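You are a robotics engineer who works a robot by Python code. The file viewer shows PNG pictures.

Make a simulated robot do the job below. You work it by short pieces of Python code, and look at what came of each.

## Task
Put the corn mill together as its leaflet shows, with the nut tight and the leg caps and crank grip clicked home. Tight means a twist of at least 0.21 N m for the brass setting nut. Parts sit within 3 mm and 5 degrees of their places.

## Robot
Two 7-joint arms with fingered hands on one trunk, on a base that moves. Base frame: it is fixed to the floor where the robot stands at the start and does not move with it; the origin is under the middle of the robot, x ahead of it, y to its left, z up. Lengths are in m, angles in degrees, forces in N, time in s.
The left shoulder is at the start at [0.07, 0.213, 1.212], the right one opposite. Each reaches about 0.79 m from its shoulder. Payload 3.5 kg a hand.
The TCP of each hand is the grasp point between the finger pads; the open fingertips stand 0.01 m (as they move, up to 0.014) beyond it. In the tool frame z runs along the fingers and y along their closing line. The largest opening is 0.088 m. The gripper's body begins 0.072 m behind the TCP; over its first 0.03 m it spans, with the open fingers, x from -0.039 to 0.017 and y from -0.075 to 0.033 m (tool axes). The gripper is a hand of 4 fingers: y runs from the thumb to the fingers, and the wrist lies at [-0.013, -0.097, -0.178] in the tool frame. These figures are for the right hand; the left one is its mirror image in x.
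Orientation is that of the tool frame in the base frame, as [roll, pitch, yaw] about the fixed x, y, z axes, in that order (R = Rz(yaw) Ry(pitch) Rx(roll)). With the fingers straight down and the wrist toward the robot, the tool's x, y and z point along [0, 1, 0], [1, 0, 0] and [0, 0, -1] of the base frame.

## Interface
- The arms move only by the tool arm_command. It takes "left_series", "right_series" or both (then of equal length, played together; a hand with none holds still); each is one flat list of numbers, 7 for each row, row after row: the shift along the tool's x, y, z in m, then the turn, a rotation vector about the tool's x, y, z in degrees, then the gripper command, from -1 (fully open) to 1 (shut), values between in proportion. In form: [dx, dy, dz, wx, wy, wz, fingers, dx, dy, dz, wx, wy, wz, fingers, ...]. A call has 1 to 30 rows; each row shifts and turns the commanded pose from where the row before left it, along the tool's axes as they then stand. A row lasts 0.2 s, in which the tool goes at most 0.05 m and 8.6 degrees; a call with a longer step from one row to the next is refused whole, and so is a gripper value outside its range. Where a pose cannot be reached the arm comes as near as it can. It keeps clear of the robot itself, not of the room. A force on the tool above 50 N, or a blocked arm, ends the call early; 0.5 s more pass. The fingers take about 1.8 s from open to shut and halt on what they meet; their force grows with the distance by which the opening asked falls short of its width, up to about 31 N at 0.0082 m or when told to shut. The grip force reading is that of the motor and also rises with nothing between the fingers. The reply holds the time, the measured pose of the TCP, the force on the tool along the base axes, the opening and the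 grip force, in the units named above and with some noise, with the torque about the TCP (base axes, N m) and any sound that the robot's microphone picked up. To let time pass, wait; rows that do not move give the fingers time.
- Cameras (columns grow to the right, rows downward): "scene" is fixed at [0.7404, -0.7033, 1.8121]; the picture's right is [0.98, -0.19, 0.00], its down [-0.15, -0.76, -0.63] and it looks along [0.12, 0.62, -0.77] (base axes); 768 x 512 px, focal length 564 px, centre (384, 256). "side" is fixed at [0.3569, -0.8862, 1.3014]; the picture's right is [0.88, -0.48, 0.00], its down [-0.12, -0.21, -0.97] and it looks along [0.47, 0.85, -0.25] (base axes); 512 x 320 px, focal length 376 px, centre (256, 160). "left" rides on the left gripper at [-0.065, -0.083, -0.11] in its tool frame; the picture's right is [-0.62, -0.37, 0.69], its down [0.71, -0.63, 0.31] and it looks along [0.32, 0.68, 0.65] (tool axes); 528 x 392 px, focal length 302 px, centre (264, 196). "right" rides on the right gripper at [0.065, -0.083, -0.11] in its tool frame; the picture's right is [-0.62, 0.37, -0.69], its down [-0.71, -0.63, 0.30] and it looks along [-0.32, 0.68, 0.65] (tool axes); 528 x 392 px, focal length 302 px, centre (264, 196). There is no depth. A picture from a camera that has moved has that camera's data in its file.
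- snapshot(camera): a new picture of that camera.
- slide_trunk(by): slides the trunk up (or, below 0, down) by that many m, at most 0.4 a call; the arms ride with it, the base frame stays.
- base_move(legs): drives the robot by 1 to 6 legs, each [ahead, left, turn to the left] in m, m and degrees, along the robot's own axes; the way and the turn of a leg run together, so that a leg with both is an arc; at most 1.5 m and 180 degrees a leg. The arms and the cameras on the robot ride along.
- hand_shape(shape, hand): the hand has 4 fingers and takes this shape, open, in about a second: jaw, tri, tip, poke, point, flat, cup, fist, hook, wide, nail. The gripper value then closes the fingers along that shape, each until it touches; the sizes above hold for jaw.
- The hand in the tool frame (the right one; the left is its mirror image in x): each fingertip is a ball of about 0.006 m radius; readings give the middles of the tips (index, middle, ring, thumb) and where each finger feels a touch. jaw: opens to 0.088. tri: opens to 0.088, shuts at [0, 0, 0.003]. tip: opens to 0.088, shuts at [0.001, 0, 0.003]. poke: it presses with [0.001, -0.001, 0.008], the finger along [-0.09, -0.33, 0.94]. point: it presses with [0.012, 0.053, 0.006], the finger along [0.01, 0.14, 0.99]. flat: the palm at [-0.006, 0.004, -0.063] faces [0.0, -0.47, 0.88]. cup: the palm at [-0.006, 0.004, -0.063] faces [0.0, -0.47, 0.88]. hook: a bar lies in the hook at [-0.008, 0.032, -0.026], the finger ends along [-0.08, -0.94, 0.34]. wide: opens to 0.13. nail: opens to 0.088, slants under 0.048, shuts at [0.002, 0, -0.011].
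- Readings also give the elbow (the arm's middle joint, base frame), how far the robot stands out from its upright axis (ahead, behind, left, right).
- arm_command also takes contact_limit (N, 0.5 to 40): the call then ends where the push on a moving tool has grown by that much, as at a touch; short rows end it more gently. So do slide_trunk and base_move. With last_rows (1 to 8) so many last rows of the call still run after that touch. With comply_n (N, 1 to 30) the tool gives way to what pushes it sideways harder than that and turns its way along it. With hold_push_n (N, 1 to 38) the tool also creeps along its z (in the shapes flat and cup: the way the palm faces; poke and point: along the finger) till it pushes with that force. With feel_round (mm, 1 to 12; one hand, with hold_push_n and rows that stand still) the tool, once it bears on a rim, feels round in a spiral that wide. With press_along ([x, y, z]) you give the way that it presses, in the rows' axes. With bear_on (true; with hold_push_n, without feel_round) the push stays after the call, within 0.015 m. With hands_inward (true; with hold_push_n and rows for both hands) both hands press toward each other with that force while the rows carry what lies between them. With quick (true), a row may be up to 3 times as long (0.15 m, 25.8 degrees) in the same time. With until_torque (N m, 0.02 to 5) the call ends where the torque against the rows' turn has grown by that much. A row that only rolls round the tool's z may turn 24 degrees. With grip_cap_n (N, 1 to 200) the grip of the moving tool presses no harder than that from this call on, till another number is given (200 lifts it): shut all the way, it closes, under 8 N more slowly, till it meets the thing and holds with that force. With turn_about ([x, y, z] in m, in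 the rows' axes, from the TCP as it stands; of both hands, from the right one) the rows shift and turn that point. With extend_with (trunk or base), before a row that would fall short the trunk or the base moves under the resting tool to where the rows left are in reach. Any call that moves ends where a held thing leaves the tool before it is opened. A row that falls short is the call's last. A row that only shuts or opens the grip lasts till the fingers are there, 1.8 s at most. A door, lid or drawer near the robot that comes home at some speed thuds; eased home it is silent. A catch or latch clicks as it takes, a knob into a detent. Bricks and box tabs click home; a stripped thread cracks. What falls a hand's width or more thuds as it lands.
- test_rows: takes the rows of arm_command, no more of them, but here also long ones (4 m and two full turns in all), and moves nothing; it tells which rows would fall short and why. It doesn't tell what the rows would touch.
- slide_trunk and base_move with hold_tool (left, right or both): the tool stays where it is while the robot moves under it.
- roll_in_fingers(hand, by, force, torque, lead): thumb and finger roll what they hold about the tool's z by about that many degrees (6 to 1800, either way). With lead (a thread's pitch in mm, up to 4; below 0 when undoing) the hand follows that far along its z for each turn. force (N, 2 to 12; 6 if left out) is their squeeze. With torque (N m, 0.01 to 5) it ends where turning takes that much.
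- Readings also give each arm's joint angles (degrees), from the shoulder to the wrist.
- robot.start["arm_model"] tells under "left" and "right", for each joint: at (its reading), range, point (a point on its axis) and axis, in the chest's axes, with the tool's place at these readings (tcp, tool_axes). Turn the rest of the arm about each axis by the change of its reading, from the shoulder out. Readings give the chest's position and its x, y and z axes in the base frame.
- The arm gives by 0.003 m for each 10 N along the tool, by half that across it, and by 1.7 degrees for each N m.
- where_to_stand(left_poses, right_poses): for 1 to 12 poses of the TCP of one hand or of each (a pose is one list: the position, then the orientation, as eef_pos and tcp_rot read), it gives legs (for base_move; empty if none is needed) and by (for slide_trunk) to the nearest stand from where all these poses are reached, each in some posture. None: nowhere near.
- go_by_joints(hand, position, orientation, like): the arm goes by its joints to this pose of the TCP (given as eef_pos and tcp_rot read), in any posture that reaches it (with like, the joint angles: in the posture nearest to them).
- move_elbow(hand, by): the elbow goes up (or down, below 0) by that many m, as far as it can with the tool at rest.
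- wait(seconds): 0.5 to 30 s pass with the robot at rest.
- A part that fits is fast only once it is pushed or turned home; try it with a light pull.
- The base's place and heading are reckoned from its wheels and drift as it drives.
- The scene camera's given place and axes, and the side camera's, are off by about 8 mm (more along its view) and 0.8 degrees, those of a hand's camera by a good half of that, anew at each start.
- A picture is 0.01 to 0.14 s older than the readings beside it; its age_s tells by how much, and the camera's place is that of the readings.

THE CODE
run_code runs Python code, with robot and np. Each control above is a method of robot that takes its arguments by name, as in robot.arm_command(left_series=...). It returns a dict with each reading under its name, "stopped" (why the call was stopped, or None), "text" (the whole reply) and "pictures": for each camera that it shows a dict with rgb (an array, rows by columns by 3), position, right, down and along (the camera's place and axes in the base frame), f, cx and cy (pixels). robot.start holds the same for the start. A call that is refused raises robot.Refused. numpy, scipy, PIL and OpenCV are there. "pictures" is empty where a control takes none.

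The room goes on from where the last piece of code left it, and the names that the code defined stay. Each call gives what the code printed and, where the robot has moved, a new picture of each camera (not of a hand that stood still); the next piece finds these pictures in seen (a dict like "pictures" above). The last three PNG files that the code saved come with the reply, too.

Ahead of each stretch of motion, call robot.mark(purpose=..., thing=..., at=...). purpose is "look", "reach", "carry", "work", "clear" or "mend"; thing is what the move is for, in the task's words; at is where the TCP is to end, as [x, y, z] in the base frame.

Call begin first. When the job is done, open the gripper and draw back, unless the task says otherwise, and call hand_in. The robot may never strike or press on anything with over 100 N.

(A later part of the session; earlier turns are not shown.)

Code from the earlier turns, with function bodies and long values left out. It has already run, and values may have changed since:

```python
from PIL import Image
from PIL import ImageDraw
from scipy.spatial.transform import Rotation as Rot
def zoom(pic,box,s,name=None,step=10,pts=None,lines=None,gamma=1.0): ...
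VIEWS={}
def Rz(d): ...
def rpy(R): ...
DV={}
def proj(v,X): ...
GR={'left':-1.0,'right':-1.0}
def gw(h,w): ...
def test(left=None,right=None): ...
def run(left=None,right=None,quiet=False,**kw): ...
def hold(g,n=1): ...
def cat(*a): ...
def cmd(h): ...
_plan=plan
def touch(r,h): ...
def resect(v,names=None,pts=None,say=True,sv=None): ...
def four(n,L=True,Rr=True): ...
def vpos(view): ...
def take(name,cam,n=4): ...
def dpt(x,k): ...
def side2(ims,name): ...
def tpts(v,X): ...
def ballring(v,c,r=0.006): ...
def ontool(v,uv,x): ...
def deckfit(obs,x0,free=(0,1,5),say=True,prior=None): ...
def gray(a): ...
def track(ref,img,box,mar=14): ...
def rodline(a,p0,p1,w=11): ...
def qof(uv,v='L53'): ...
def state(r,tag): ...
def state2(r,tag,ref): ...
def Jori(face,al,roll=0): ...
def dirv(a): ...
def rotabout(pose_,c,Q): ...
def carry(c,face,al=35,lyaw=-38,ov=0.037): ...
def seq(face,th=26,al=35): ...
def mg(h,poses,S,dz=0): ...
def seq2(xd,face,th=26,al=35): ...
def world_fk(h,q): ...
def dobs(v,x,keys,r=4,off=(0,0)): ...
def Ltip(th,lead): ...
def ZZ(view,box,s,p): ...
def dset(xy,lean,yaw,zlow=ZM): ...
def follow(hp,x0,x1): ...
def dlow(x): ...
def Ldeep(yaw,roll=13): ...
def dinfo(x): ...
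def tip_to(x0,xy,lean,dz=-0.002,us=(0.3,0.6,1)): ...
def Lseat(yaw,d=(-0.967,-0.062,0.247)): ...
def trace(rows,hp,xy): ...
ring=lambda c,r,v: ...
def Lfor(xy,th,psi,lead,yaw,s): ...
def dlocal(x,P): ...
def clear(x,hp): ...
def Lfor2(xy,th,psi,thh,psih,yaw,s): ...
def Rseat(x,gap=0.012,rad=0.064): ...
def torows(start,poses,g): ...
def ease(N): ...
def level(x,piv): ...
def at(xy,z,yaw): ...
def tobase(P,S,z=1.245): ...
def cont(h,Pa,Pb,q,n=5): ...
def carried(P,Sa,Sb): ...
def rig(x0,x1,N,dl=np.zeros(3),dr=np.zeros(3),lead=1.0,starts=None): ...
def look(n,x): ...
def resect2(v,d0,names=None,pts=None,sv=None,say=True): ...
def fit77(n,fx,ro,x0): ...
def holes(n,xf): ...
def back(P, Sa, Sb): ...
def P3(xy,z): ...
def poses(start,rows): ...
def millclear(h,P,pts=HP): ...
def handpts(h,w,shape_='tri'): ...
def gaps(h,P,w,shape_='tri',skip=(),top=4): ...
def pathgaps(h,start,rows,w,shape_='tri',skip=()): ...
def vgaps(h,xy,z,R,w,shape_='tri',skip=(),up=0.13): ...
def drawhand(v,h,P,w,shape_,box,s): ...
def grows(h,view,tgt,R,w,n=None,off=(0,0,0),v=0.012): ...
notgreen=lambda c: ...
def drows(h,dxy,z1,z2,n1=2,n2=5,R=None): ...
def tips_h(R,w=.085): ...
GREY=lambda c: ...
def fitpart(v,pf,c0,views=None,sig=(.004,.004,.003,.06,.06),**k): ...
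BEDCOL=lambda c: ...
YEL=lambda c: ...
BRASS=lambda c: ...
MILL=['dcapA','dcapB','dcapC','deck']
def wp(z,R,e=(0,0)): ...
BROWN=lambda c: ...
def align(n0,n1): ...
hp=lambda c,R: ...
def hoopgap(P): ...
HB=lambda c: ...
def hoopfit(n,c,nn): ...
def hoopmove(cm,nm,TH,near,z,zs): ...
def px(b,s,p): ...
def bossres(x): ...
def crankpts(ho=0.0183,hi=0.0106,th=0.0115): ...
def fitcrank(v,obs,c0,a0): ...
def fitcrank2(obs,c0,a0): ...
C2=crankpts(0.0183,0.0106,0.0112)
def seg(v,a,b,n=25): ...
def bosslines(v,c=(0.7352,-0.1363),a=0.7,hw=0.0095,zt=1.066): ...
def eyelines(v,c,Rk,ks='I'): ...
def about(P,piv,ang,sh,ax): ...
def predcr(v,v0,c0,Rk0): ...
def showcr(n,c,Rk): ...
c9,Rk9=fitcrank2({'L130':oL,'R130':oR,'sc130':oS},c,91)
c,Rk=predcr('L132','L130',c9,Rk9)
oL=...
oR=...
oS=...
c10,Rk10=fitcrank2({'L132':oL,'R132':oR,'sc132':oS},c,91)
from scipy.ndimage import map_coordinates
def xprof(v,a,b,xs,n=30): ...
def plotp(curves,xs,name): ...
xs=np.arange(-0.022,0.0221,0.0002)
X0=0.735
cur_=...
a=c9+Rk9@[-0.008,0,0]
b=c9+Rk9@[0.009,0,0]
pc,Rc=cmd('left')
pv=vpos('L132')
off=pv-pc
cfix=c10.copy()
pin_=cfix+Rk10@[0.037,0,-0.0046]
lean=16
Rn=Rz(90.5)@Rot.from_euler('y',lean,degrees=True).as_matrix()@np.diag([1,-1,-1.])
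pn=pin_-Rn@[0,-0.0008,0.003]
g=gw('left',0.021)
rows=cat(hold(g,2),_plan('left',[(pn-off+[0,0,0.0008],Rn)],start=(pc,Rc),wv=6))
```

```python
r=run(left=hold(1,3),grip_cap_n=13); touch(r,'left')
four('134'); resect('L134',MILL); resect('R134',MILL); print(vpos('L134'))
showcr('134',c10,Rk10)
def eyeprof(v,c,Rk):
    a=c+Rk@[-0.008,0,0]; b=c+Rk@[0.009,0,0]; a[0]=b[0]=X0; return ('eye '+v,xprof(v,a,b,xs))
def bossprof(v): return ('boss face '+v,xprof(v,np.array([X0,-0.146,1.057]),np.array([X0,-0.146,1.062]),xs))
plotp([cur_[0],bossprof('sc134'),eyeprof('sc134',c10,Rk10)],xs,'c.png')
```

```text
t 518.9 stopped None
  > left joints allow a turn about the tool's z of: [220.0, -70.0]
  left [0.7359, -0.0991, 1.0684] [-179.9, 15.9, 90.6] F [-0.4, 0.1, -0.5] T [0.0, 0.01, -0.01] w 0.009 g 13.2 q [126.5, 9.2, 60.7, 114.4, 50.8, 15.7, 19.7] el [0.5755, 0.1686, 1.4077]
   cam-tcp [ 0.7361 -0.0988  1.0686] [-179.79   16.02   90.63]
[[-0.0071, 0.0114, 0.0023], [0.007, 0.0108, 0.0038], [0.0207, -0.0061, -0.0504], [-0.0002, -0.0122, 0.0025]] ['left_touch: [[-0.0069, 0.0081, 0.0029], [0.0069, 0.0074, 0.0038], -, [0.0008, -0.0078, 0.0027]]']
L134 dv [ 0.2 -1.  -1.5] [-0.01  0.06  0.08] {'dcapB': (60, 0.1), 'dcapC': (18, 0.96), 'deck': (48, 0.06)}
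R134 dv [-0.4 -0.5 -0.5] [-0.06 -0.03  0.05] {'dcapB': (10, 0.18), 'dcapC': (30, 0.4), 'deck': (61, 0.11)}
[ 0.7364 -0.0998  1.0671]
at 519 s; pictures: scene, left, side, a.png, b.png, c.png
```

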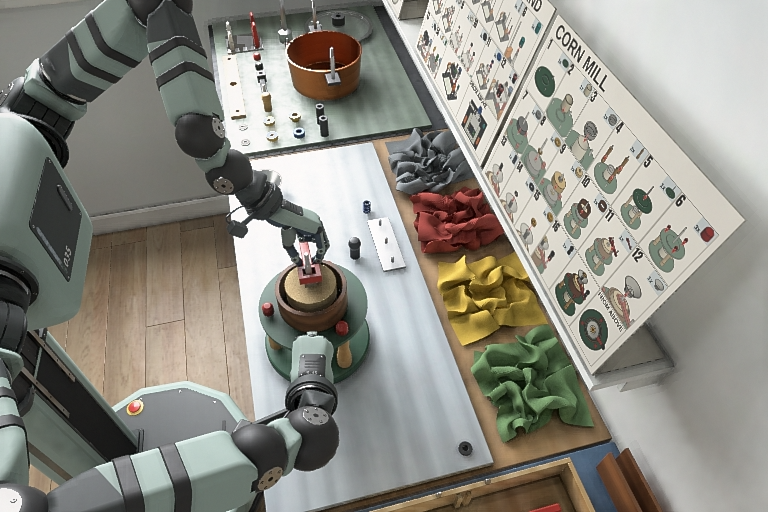

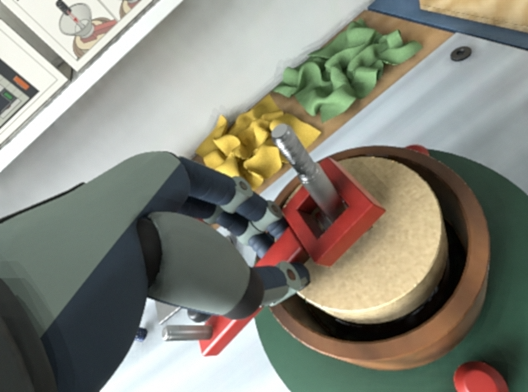

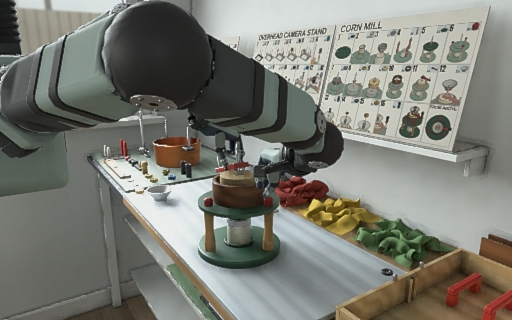

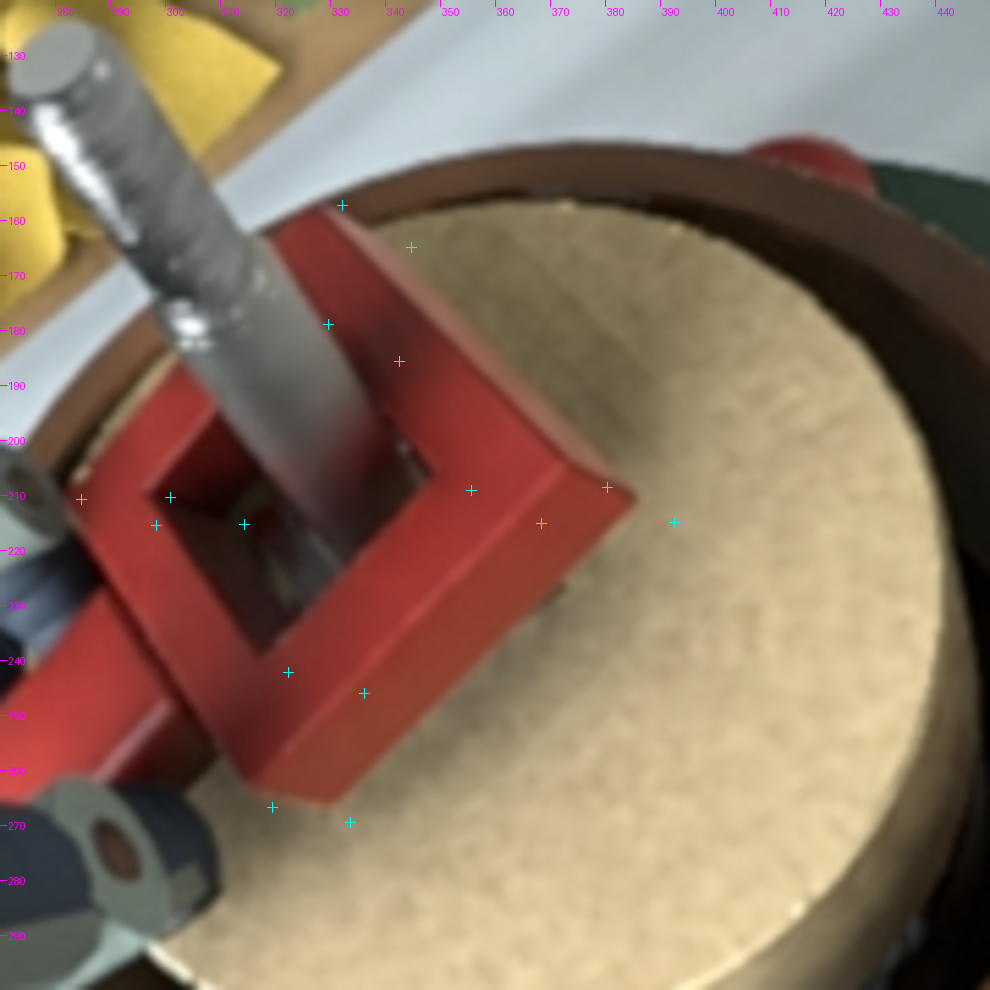

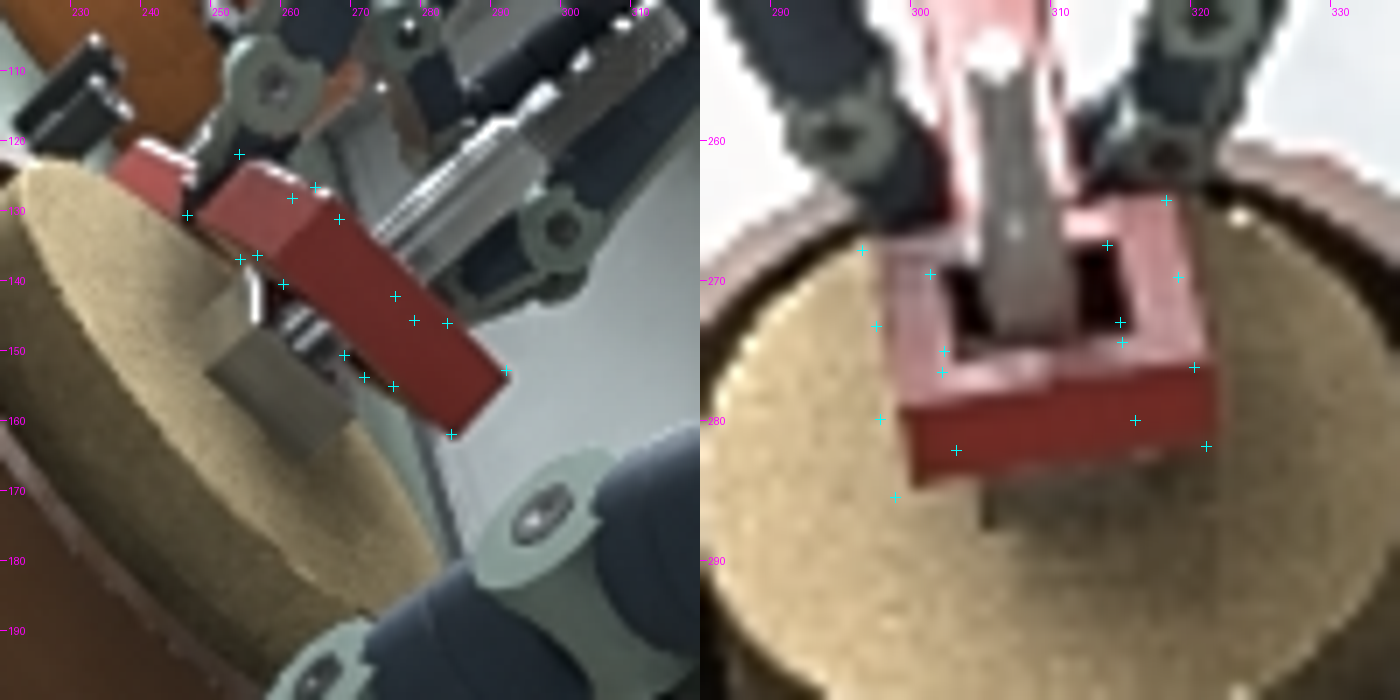

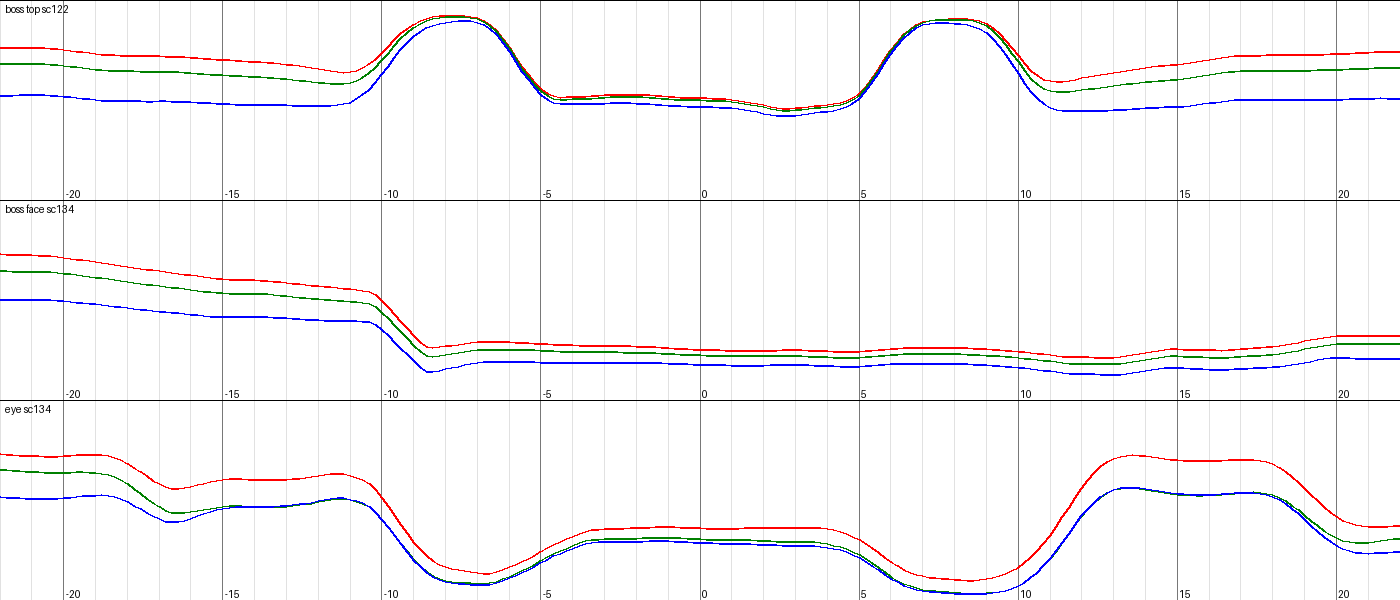

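```python
oL={k:px((270,120),5.5,p) for k,p in dict(o0=(312,203),o1=(566,461),o2=(246,783),o3=(58,492),O1=(639,499),O2=(332,808),i1=(435,477),i2=(262,659),i3=(146,494)).items()}
oR={k:px((220,100),7,p) for k,p in dict(o1=(331,194),O1=(277,260),o0=(511,378),O0=(457,441),o2=(249,158),O2=(194,213)).items()}
oS={k:px((285,250),14,(p[0]-700,p[1])) for k,p in dict(o2=(874,236),o3=(1176,193),o1=(901,405),o0=(1215,364),O1=(912,490),O0=(1222,440)).items()}
c11,Rk11=fitcrank2({'L134':oL,'R134':oR,'sc134':oS},c,91)
for k in ['I0','I1','I2','I3','i0']: print(k,c11+Rk11@C2[k])
pv=vpos('L134'); pc,Rc=cmd('left'); print(pv-pc,'pinch in crank',Rk11.T@(pv+Rc@[0,-0.001,0.003]-c11), rpy(Rc.T@Rk11))
side2([zoom(VIEWS['L134'],(290,180,360,250),10,gamma=0.45),zoom(VIEWS['L134'],(290,180,360,250),10,gamma=0.45,lines=bosslines('L134',hw=0.0098)+eyelines('L134',c11,Rk11,'Ii'))],'c.png')
```

```text
crank [ 0.7368 -0.1306  1.0801 91.1428  0.9616 18.6095] [-0.3 -0.5  0.5  0.9  0.5  2.6  1.7  2.2  0.1  1.  -1.3  1.3  0.6 -1.6 -0.1  0.1  0.8 -0.3  1.7  0.   0.  -0.   1.5  1.   0.9  0.5  1.1 -0.5  1.6  0.8  0.4
  0.1  0.6 -0.4  0.5 -0.4  0.4 -1.4  0.5 -1.3  0.8 -1. ]
I0 [ 0.7475 -0.144   1.0727]
I1 [ 0.7263 -0.1444  1.073 ]
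I2 [ 0.7259 -0.1243  1.0662]
I3 [ 0.7471 -0.1239  1.0659]
i0 [ 0.7477 -0.1404  1.0833]
[ 0.0003 -0.0015 -0.0018] pinch in crank [ 0.0334  0.0007 -0.0055] [-179.2255   -2.5904   -0.7753]
at 519 s; pictures: scene, side, c.png
```

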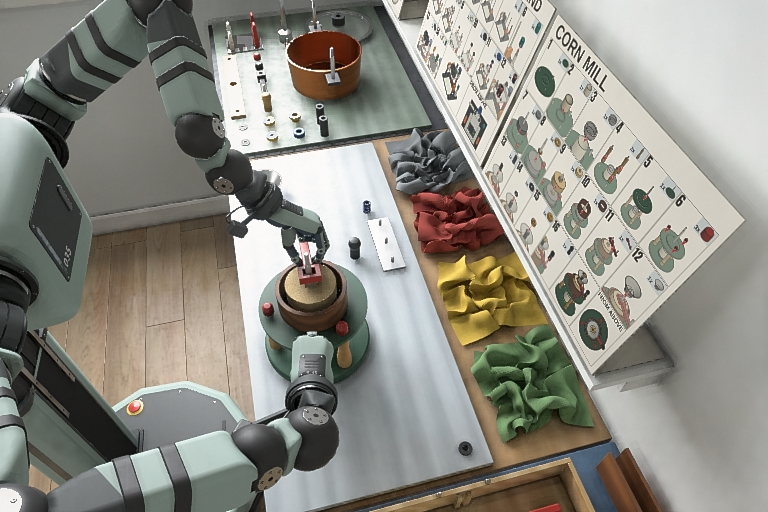

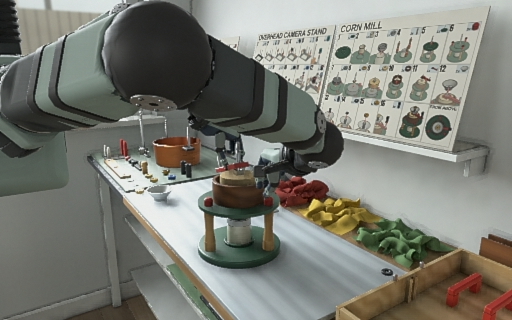

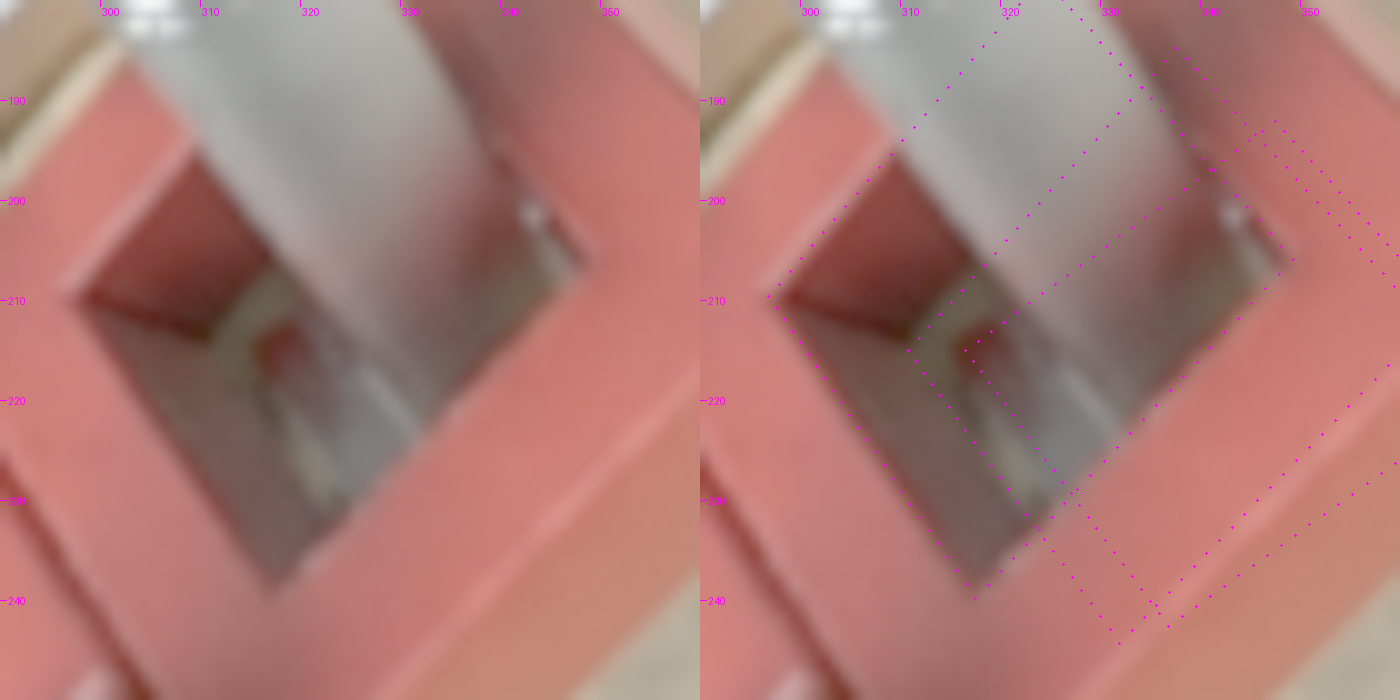

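```python
off=pv-pc; piv=c11+Rk11@[0.0106,0,-0.0112]
Rt=Rz(90.8)@Rot.from_euler('y',5,degrees=True).as_matrix(); dR=Rt@Rk11.T
sh=np.array([-0.0009,-0.0009,0.0012])
P1=(piv-off+dR@(pc-(piv-off))+sh,dR@Rc); print(P1[0],rpy(P1[1]))
Pm=(pc+[0,-0.0003,0.0012],Rc)
rows=cat(_plan('left',[Pm],start=(pc,Rc),n=1),_plan('left',[P1],start=Pm,n=5))
robot.mark(purpose='mend',thing='crank',at=[float(x) for x in P1[0]])
r=run(left=rows,contact_limit=5)
four('135'); resect('L135',MILL); resect('R135',MILL); print(vpos('L135'))
c,Rk=predcr('L135','L134',c11,Rk11); print(c,rpy(Rk),c+Rk@[0.0106,0,-0.0112])
showcr('135',c,Rk)
plotp([cur_[0],bossprof('sc135'),eyeprof('sc135',c,Rk)],xs,'c.png')
```

```text
[ 0.7353 -0.1001  1.0758] [179.1952   2.3991  90.0592]
t 520.4 stopped None
  > left joints allow a turn about the tool's z of: [200.0, -40.0]
  left [0.7367, -0.1007, 1.0746] [179.4, 2.5, 90.1] F [0.5, 0.5, -2.6] T [-0.03, 0.0, 0.02] w 0.0091 g 13.1 q [130.6, -1.7, 60.9, 107.7, 59.4, 6.4, 18.6] el [0.5603, 0.1135, 1.4248]
   cam-tcp [ 0.7355 -0.0997  1.074 ] [179.53   2.42  90.1 ]
L135 dv [ 0.4 -1.1 -0.5] [-0.07  0.01  0.02] {'dcapB': (50, 0.2), 'dcapC': (35, 0.49), 'deck': (55, 0.12)}
R135 dv [-0.5 -0.6 -0.4] [-0.05 -0.02  0.04] {'dcapC': (26, 0.28), 'deck': (62, 0.1)}
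[ 0.7359 -0.1008  1.0736]
[ 0.7361 -0.1338  1.0789] [ 0.1488  5.0211 90.7148] [ 0.7359 -0.1242  1.0668]
at 520 s; pictures: scene, left, side, a.png, b.png, c.png
```

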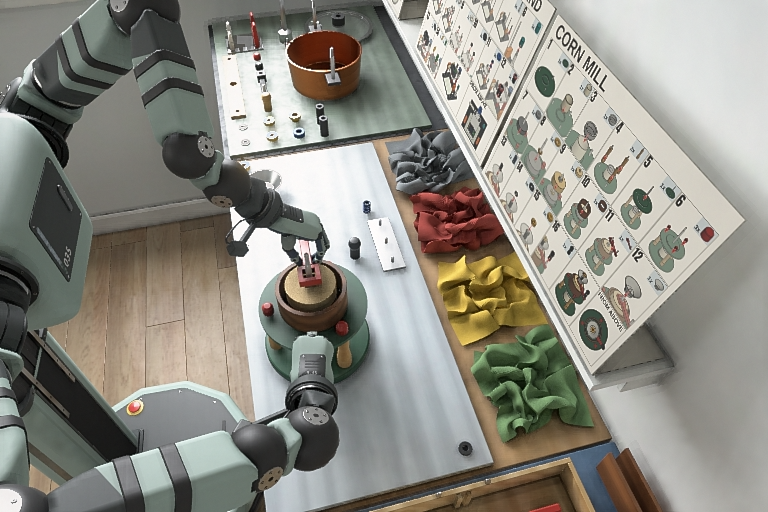

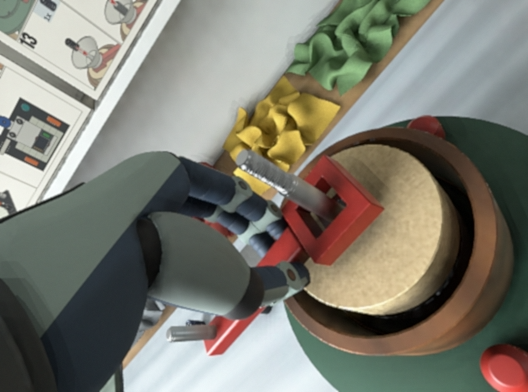

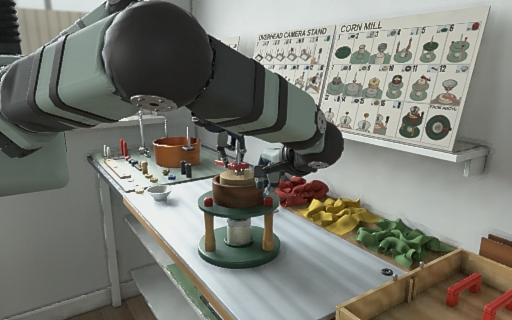

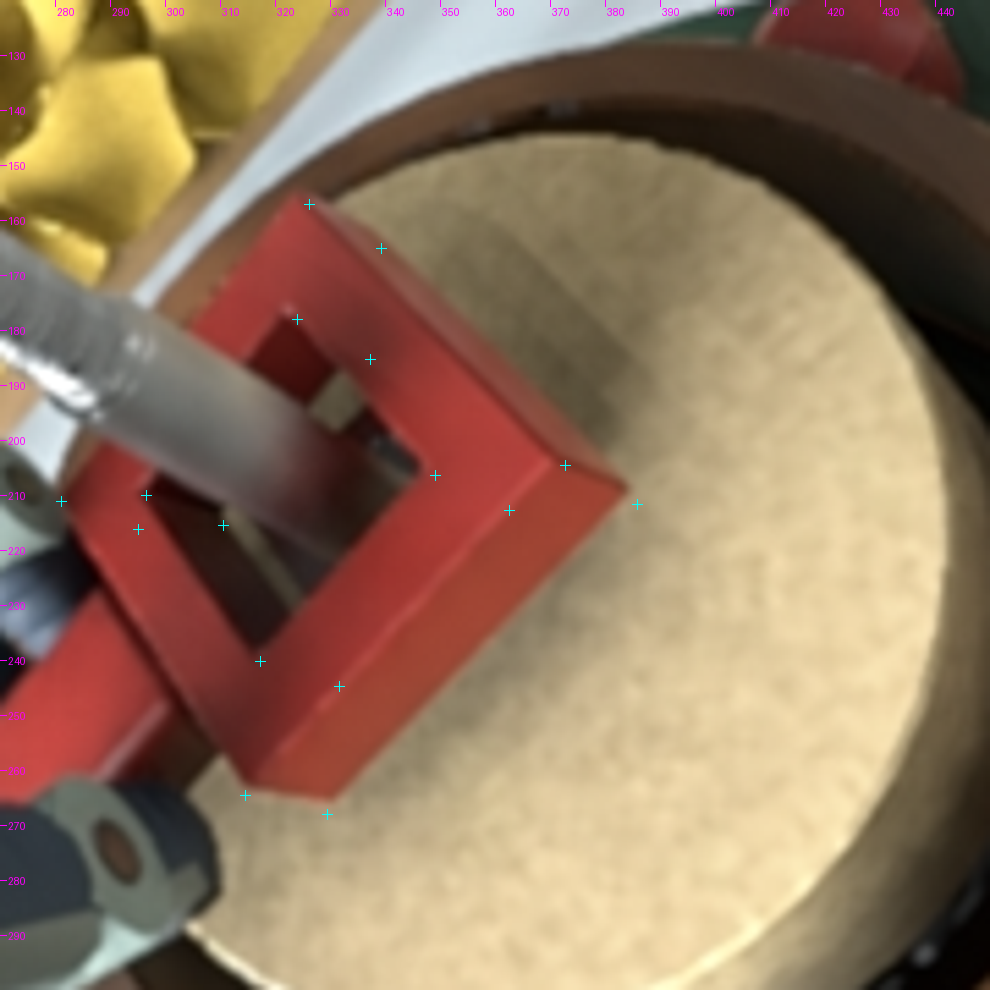

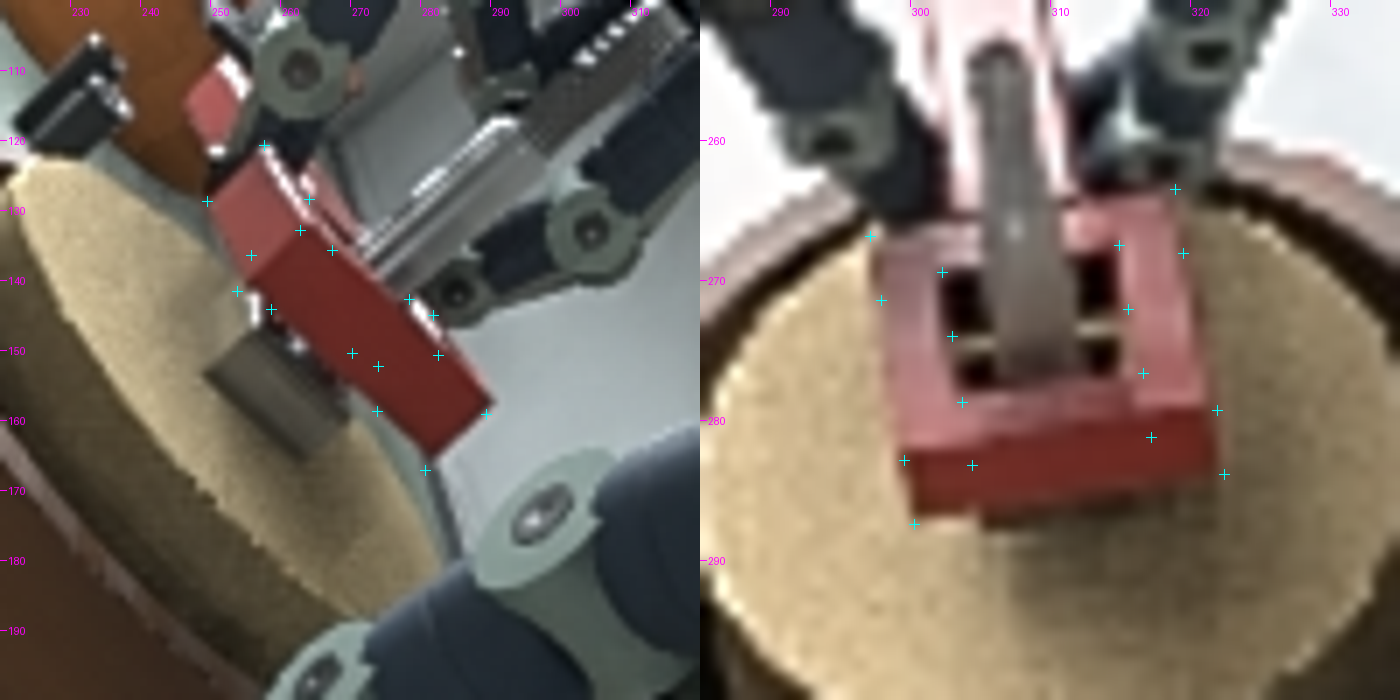

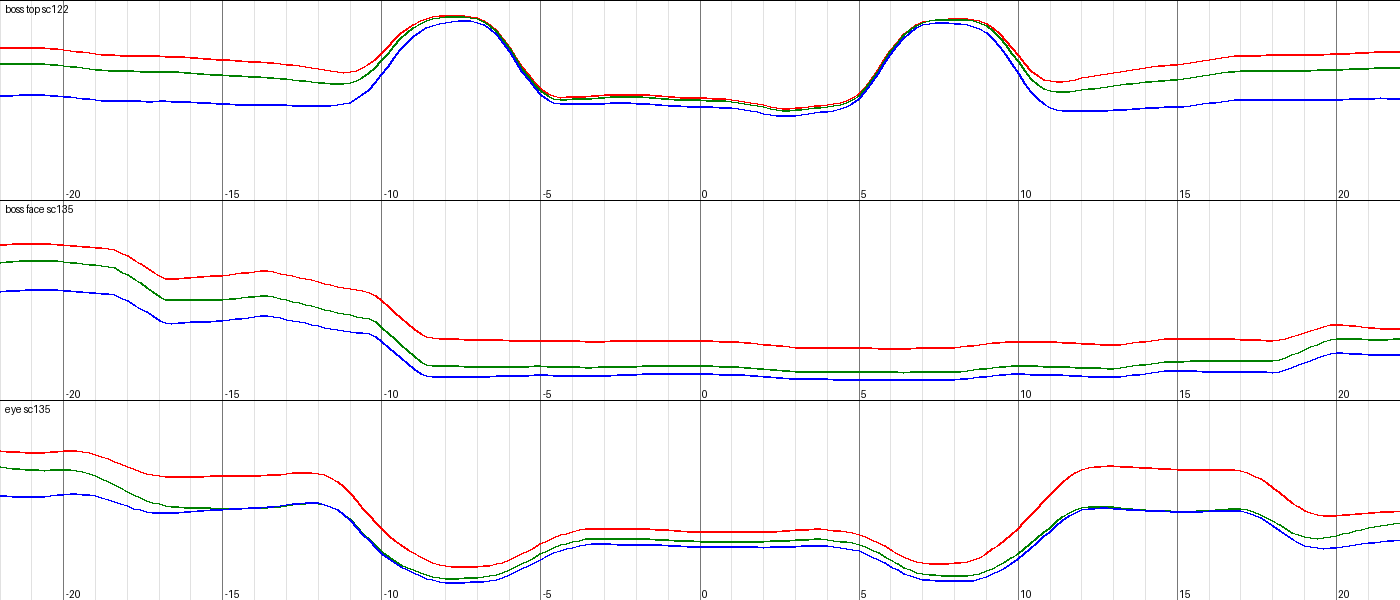

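```python
pc,Rc=cmd('left')
A=pc+[0.0001,-0.0006,-0.0015]; B=A+[0,-0.0007,-0.0005]; D_=B+[0,0,-0.004]
rows=cat(_plan('left',[(A,Rc)],start=(pc,Rc),n=1),_plan('left',[(B,Rc)],start=(A,Rc),n=1),_plan('left',[(D_,Rc)],start=(B,Rc),n=2,ease=False))
robot.mark(purpose='mend',thing='crank',at=[float(x) for x in D_])
c12,Rk12=c,Rk
r=run(left=rows,contact_limit=4)
four('136'); resect('L136',MILL); resect('R136',MILL); print(vpos('L136'))
c,Rk=predcr('L136','L134',c11,Rk11); print(c,rpy(Rk),c+Rk@[0.0106,0,-0.0112])
showcr('136',c,Rk)
```

```text
t 522.1 stopped None
  > left joints allow a turn about the tool's z of: [200.0, -40.0]
  left [0.7357, -0.1016, 1.0705] [179.3, 2.4, 90.1] F [1.2, 0.8, 0.8] T [-0.06, -0.03, 0.0] w 0.0092 g 13.0 q [130.0, -2.1, 60.6, 107.7, 59.2, 7.1, 19.1] el [0.5606, 0.1137, 1.4251]
   cam-tcp [ 0.7351 -0.1012  1.069 ] [179.5    2.57  90.06]
L136 dv [ 0.8 -0.8 -0.4] [-0.06 -0.01  0.01] {'dcapB': (53, 0.15), 'dcapC': (42, 0.8), 'deck': (55, 0.08)}
R136 dv [-0.4 -0.6 -0.5] [-0.05 -0.02  0.03] {'dcapC': (30, 0.27), 'deck': (61, 0.16)}
[ 0.7359 -0.102   1.0686]
[ 0.736  -0.135   1.0741] [ 0.1266  5.1709 90.6738] [ 0.7359 -0.1254  1.062 ]
at 522 s; pictures: scene, left, side, a.png, b.png
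```

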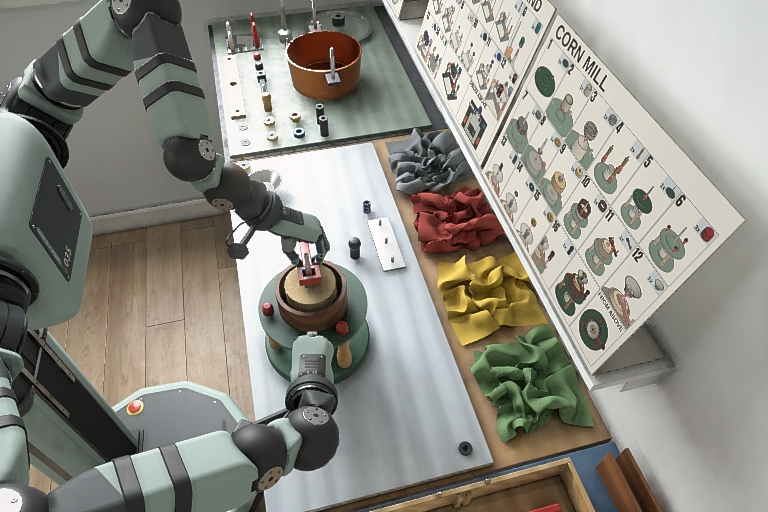

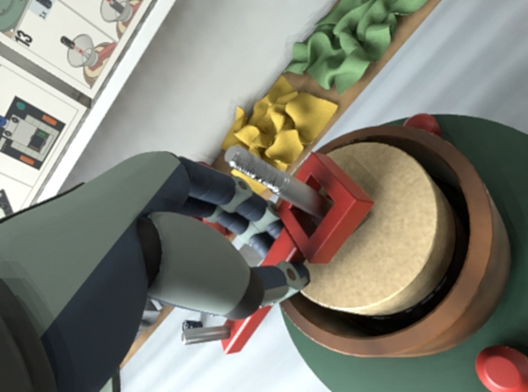

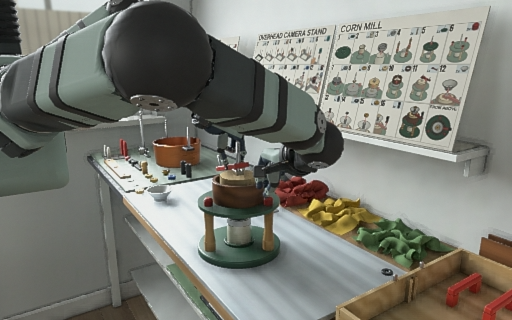

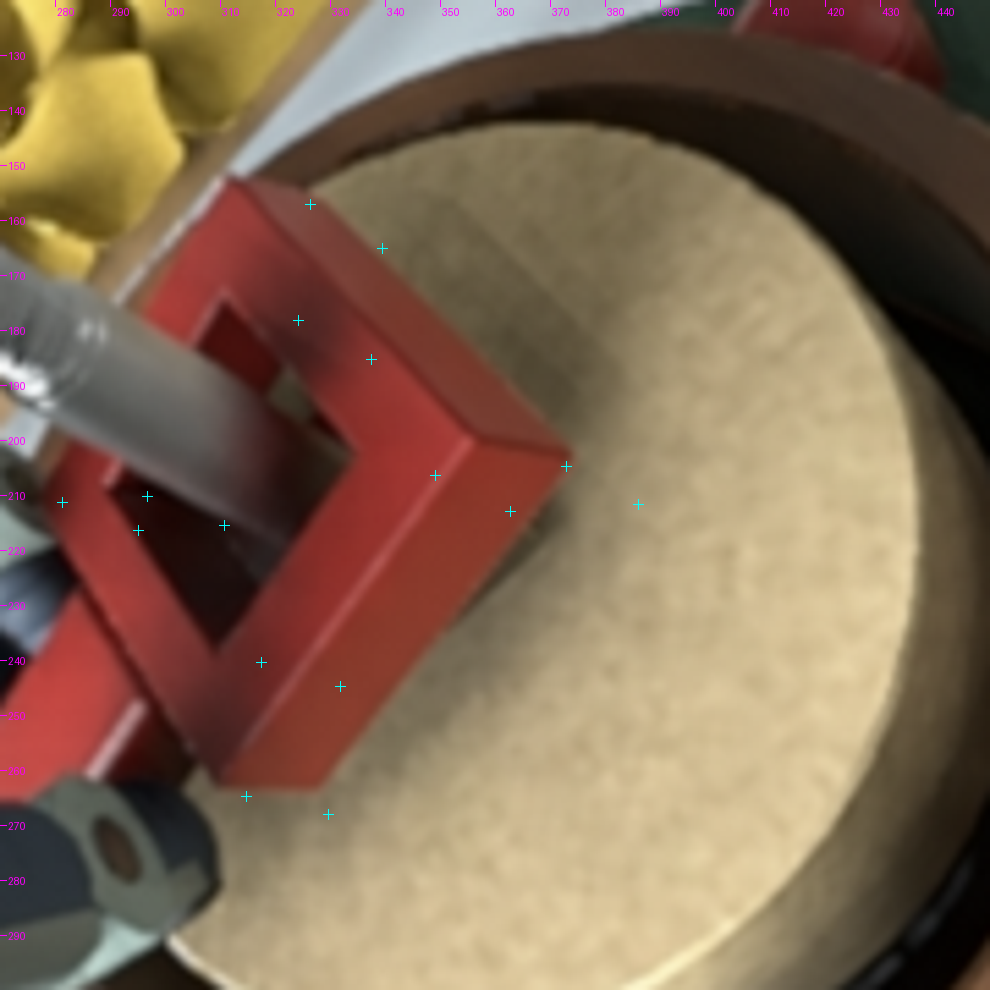

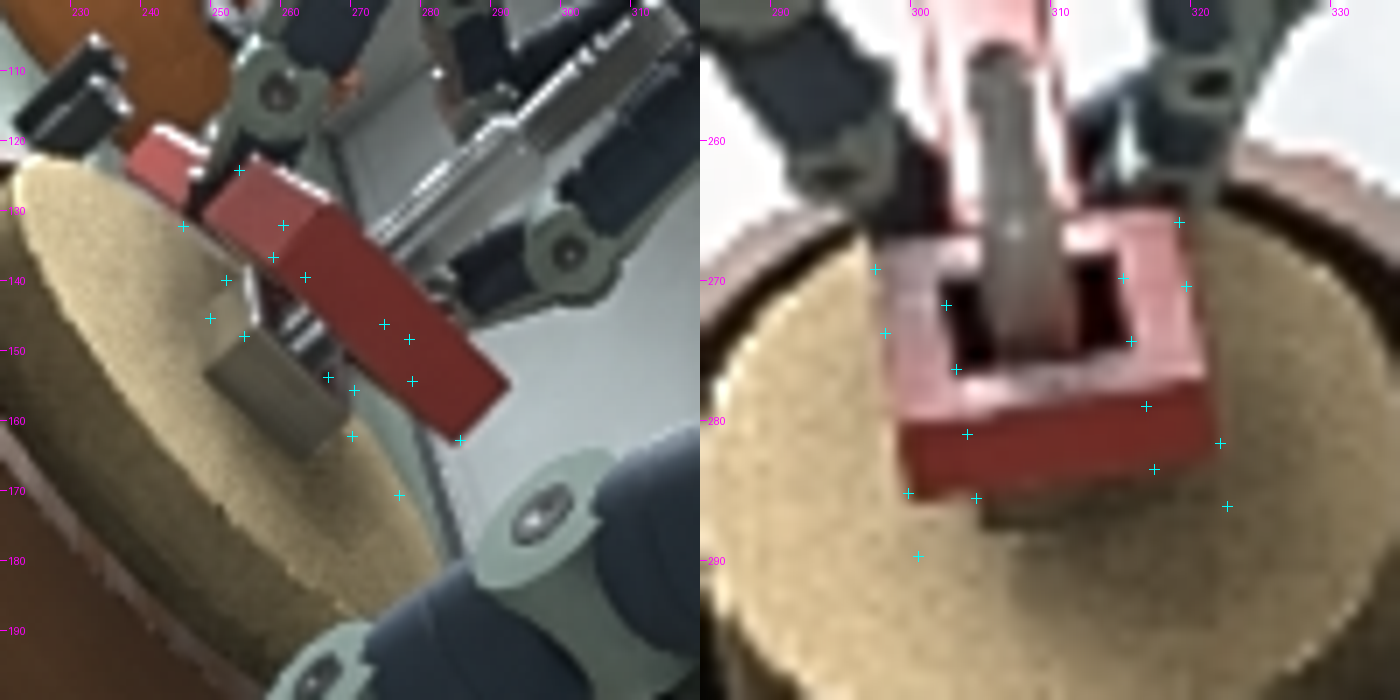

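```python
oL={k:px((270,120),5.5,p) for k,p in dict(o0=(226,173),o1=(477,441),o2=(214,787),O0=(309,189),O1=(574,453),O2=(320,791),i0=(225,297),i1=(358,455),i2=(216,652),i3=(105,489)).items()}
oR={k:px((220,100),7,p) for k,p in dict(o1=(331,200),O1=(277,264),o0=(513,384),O0=(456,446),o2=(256,156),O2=(200,212)).items()}
oS={k:px((285,250),14,(p[0]-700,p[1])) for k,p in dict(o2=(874,236),o3=(1178,198),o1=(898,422),o0=(1210,378),O1=(908,503),O0=(1219,455)).items()}
c13,Rk13=fitcrank2({'L136':oL,'R136':oR,'sc136':oS},c,91)
for k in ['I0','I1','I2','I3','i0']: print(k,c13+Rk13@C2[k])
take('L137','left',10); DV['L137']=DV['L136'].copy(); resect('L137',MILL)
side2([zoom(VIEWS['L137'],(285,170,355,240),10,gamma=0.4),zoom(VIEWS['L137'],(285,170,355,240),10,gamma=0.4,lines=bosslines('L137',hw=0.0098)+eyelines('L137',c13,Rk13,'Ii'))],'a.png')
side2([zoom(VIEWS['L135'],(285,170,355,240),10,gamma=0.4),zoom(VIEWS['L135'],(285,170,355,240),10,gamma=0.4,lines=bosslines('L135',hw=0.0098)+eyelines('L135',c12,Rk12,'Ii'))],'b.png')
plotp([cur_[0],eyeprof('sc135',c12,Rk12),eyeprof('sc136',c13,Rk13)],xs,'c.png')
```

```text
crank [ 0.7363 -0.1333  1.0807 90.6045  0.0495 16.6477] [-0.2 -0.8 -0.6 -0.9  0.5  2.   2.6  2.5  0.9  1.7 -1.8  1.2 -0.7 -0.6 -0.1 -0.3  0.7  1.4  0.4 -0.8  0.6 -0.6 -1.4  0.3  1.4  0.2  1.3  0.3  0.  -0.3  0.8
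  0.9  0.1  1.7  0.2  0.4  0.4  0.4  0.7 -0.6  0.7 -0.3  0.9 -0.6]
I0 [ 0.747  -0.1466  1.073 ]
I1 [ 0.7258 -0.1468  1.073 ]
I2 [ 0.7256 -0.1265  1.067 ]
I3 [ 0.7468 -0.1263  1.0669]
i0 [ 0.747  -0.1434  1.0837]
L137 dv [ 0.8 -0.9 -0.4] [-0.06 -0.01  0.01] {'dcapB': (53, 0.15), 'dcapC': (41, 0.84), 'deck': (55, 0.09)}
at 522 s; pictures: a.png, b.png, c.png
```

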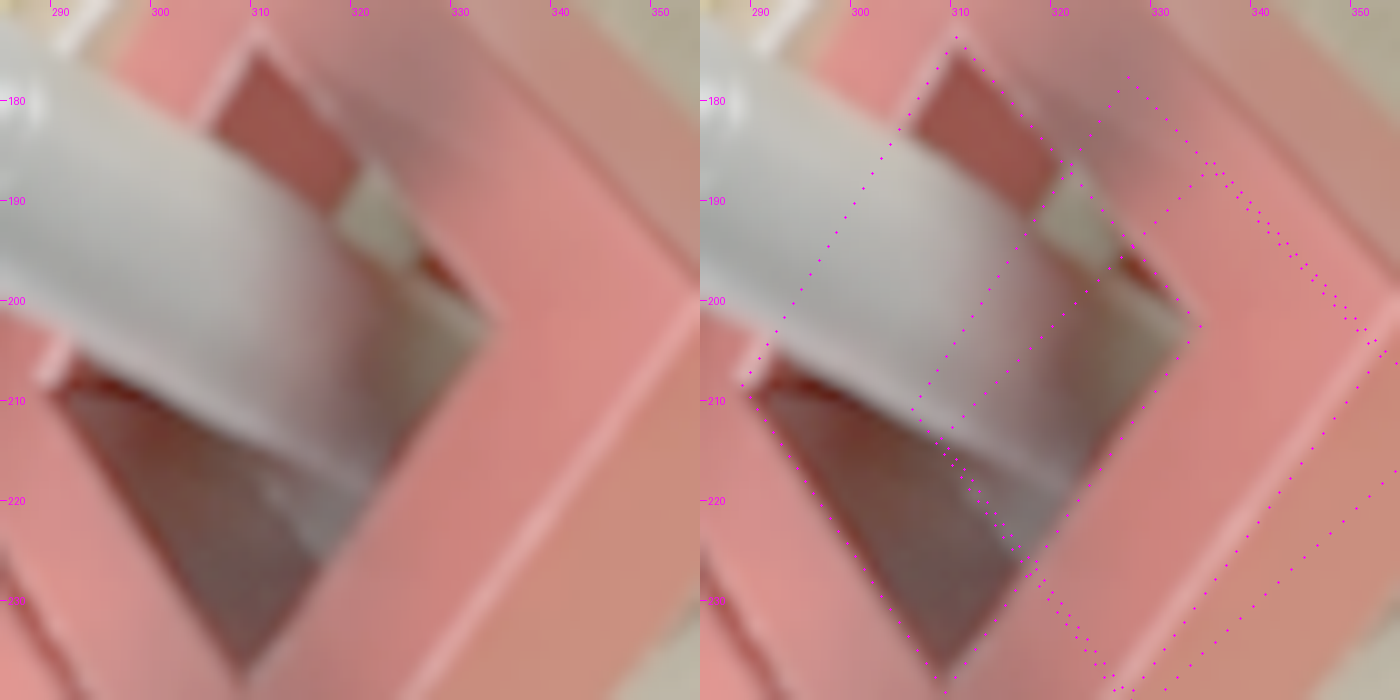

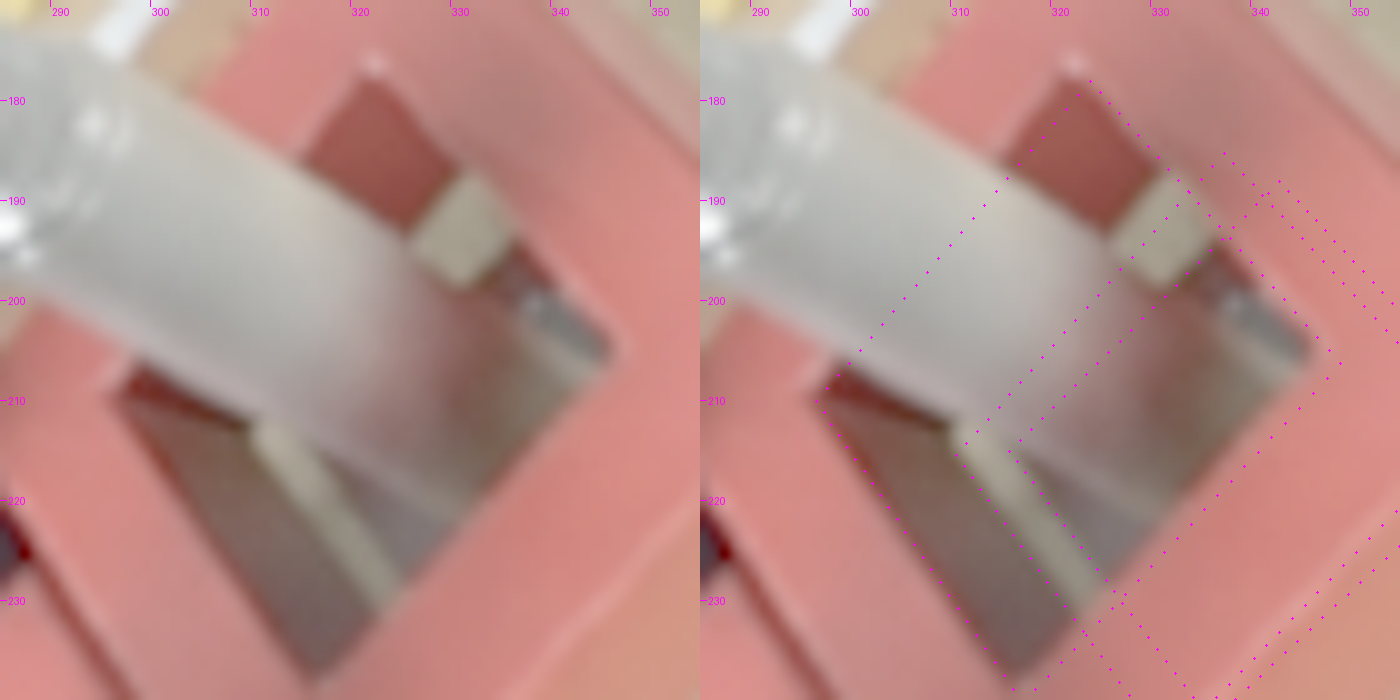

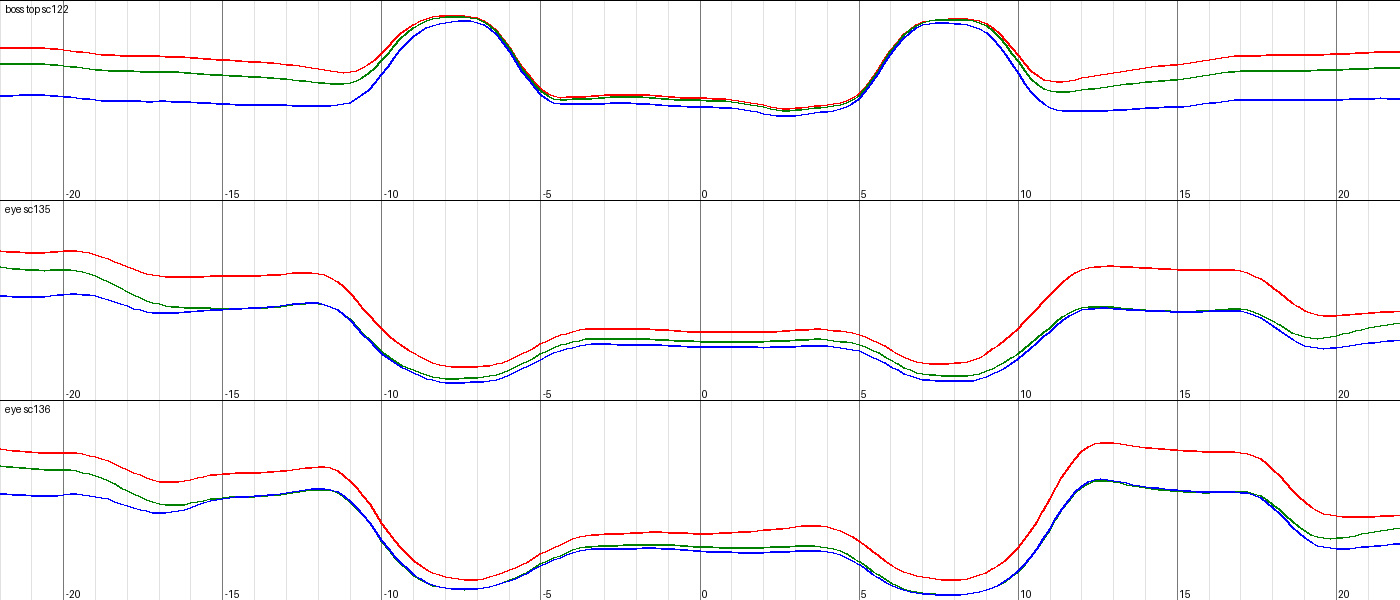

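```python
pc,Rc=cmd('left'); pin0=pc+Rc@[0,0,0.003]; ax=Rk13[:,1]
A=(pc+[-0.0001,0.0014,0.0004],Rc)
B=about(A,pin0+[0,0.0014,0.0004],-5,np.array([0,-0.0002,-0.0012]),ax)
rows=cat(_plan('left',[A],start=(pc,Rc),n=2,ease=False),hold(1,1),_plan('left',[B],start=A,n=3,ease=False))
robot.mark(purpose='mend',thing='crank',at=[float(x) for x in B[0]])
r=run(left=rows,contact_limit=6)
four('138'); resect('L138',MILL); resect('R138',MILL); print(vpos('L138'))
c,Rk=predcr('L138','L136',c13,Rk13); print(c,rpy(Rk),c+Rk@[0.0106,0,-0.0112])
showcr('138',c,Rk)
plotp([cur_[0],eyeprof('sc138',c,Rk)],xs,'c.png')
```

```text
t 523.7 stopped None
  > left joints allow a turn about the tool's z of: [190.0, -20.0]
  left [0.7359, -0.1007, 1.0685] [179.2, -2.5, 89.9] F [-0.4, -0.3, -1.0] T [-0.02, -0.02, 0.02] w 0.0091 g 12.4 q [130.7, -6.1, 60.0, 105.0, 61.7, 4.3, 17.8] el [0.558, 0.0904, 1.422]
   cam-tcp [ 0.7364 -0.1009  1.0663] [179.3   -2.42  90.01]
L138 dv [-0.5 -0.5 -1.1] [-0.14 -0.   -0.06] {'dcapB': (81, 0.13), 'dcapC': (33, 0.74), 'deck': (85, 0.17)}
R138 dv [-0.3 -0.5 -0.5] [-0.04 -0.02  0.03] {'dcapB': (10, 0.18), 'dcapC': (30, 0.27), 'deck': (64, 0.15)}
[ 0.7359 -0.1014  1.0652]
[ 0.7363 -0.1336  1.0745] [-0.201  11.6605 90.4946] [ 0.7363 -0.1255  1.0614]
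at 524 s; pictures: scene, left, side, a.png, b.png, c.png
```

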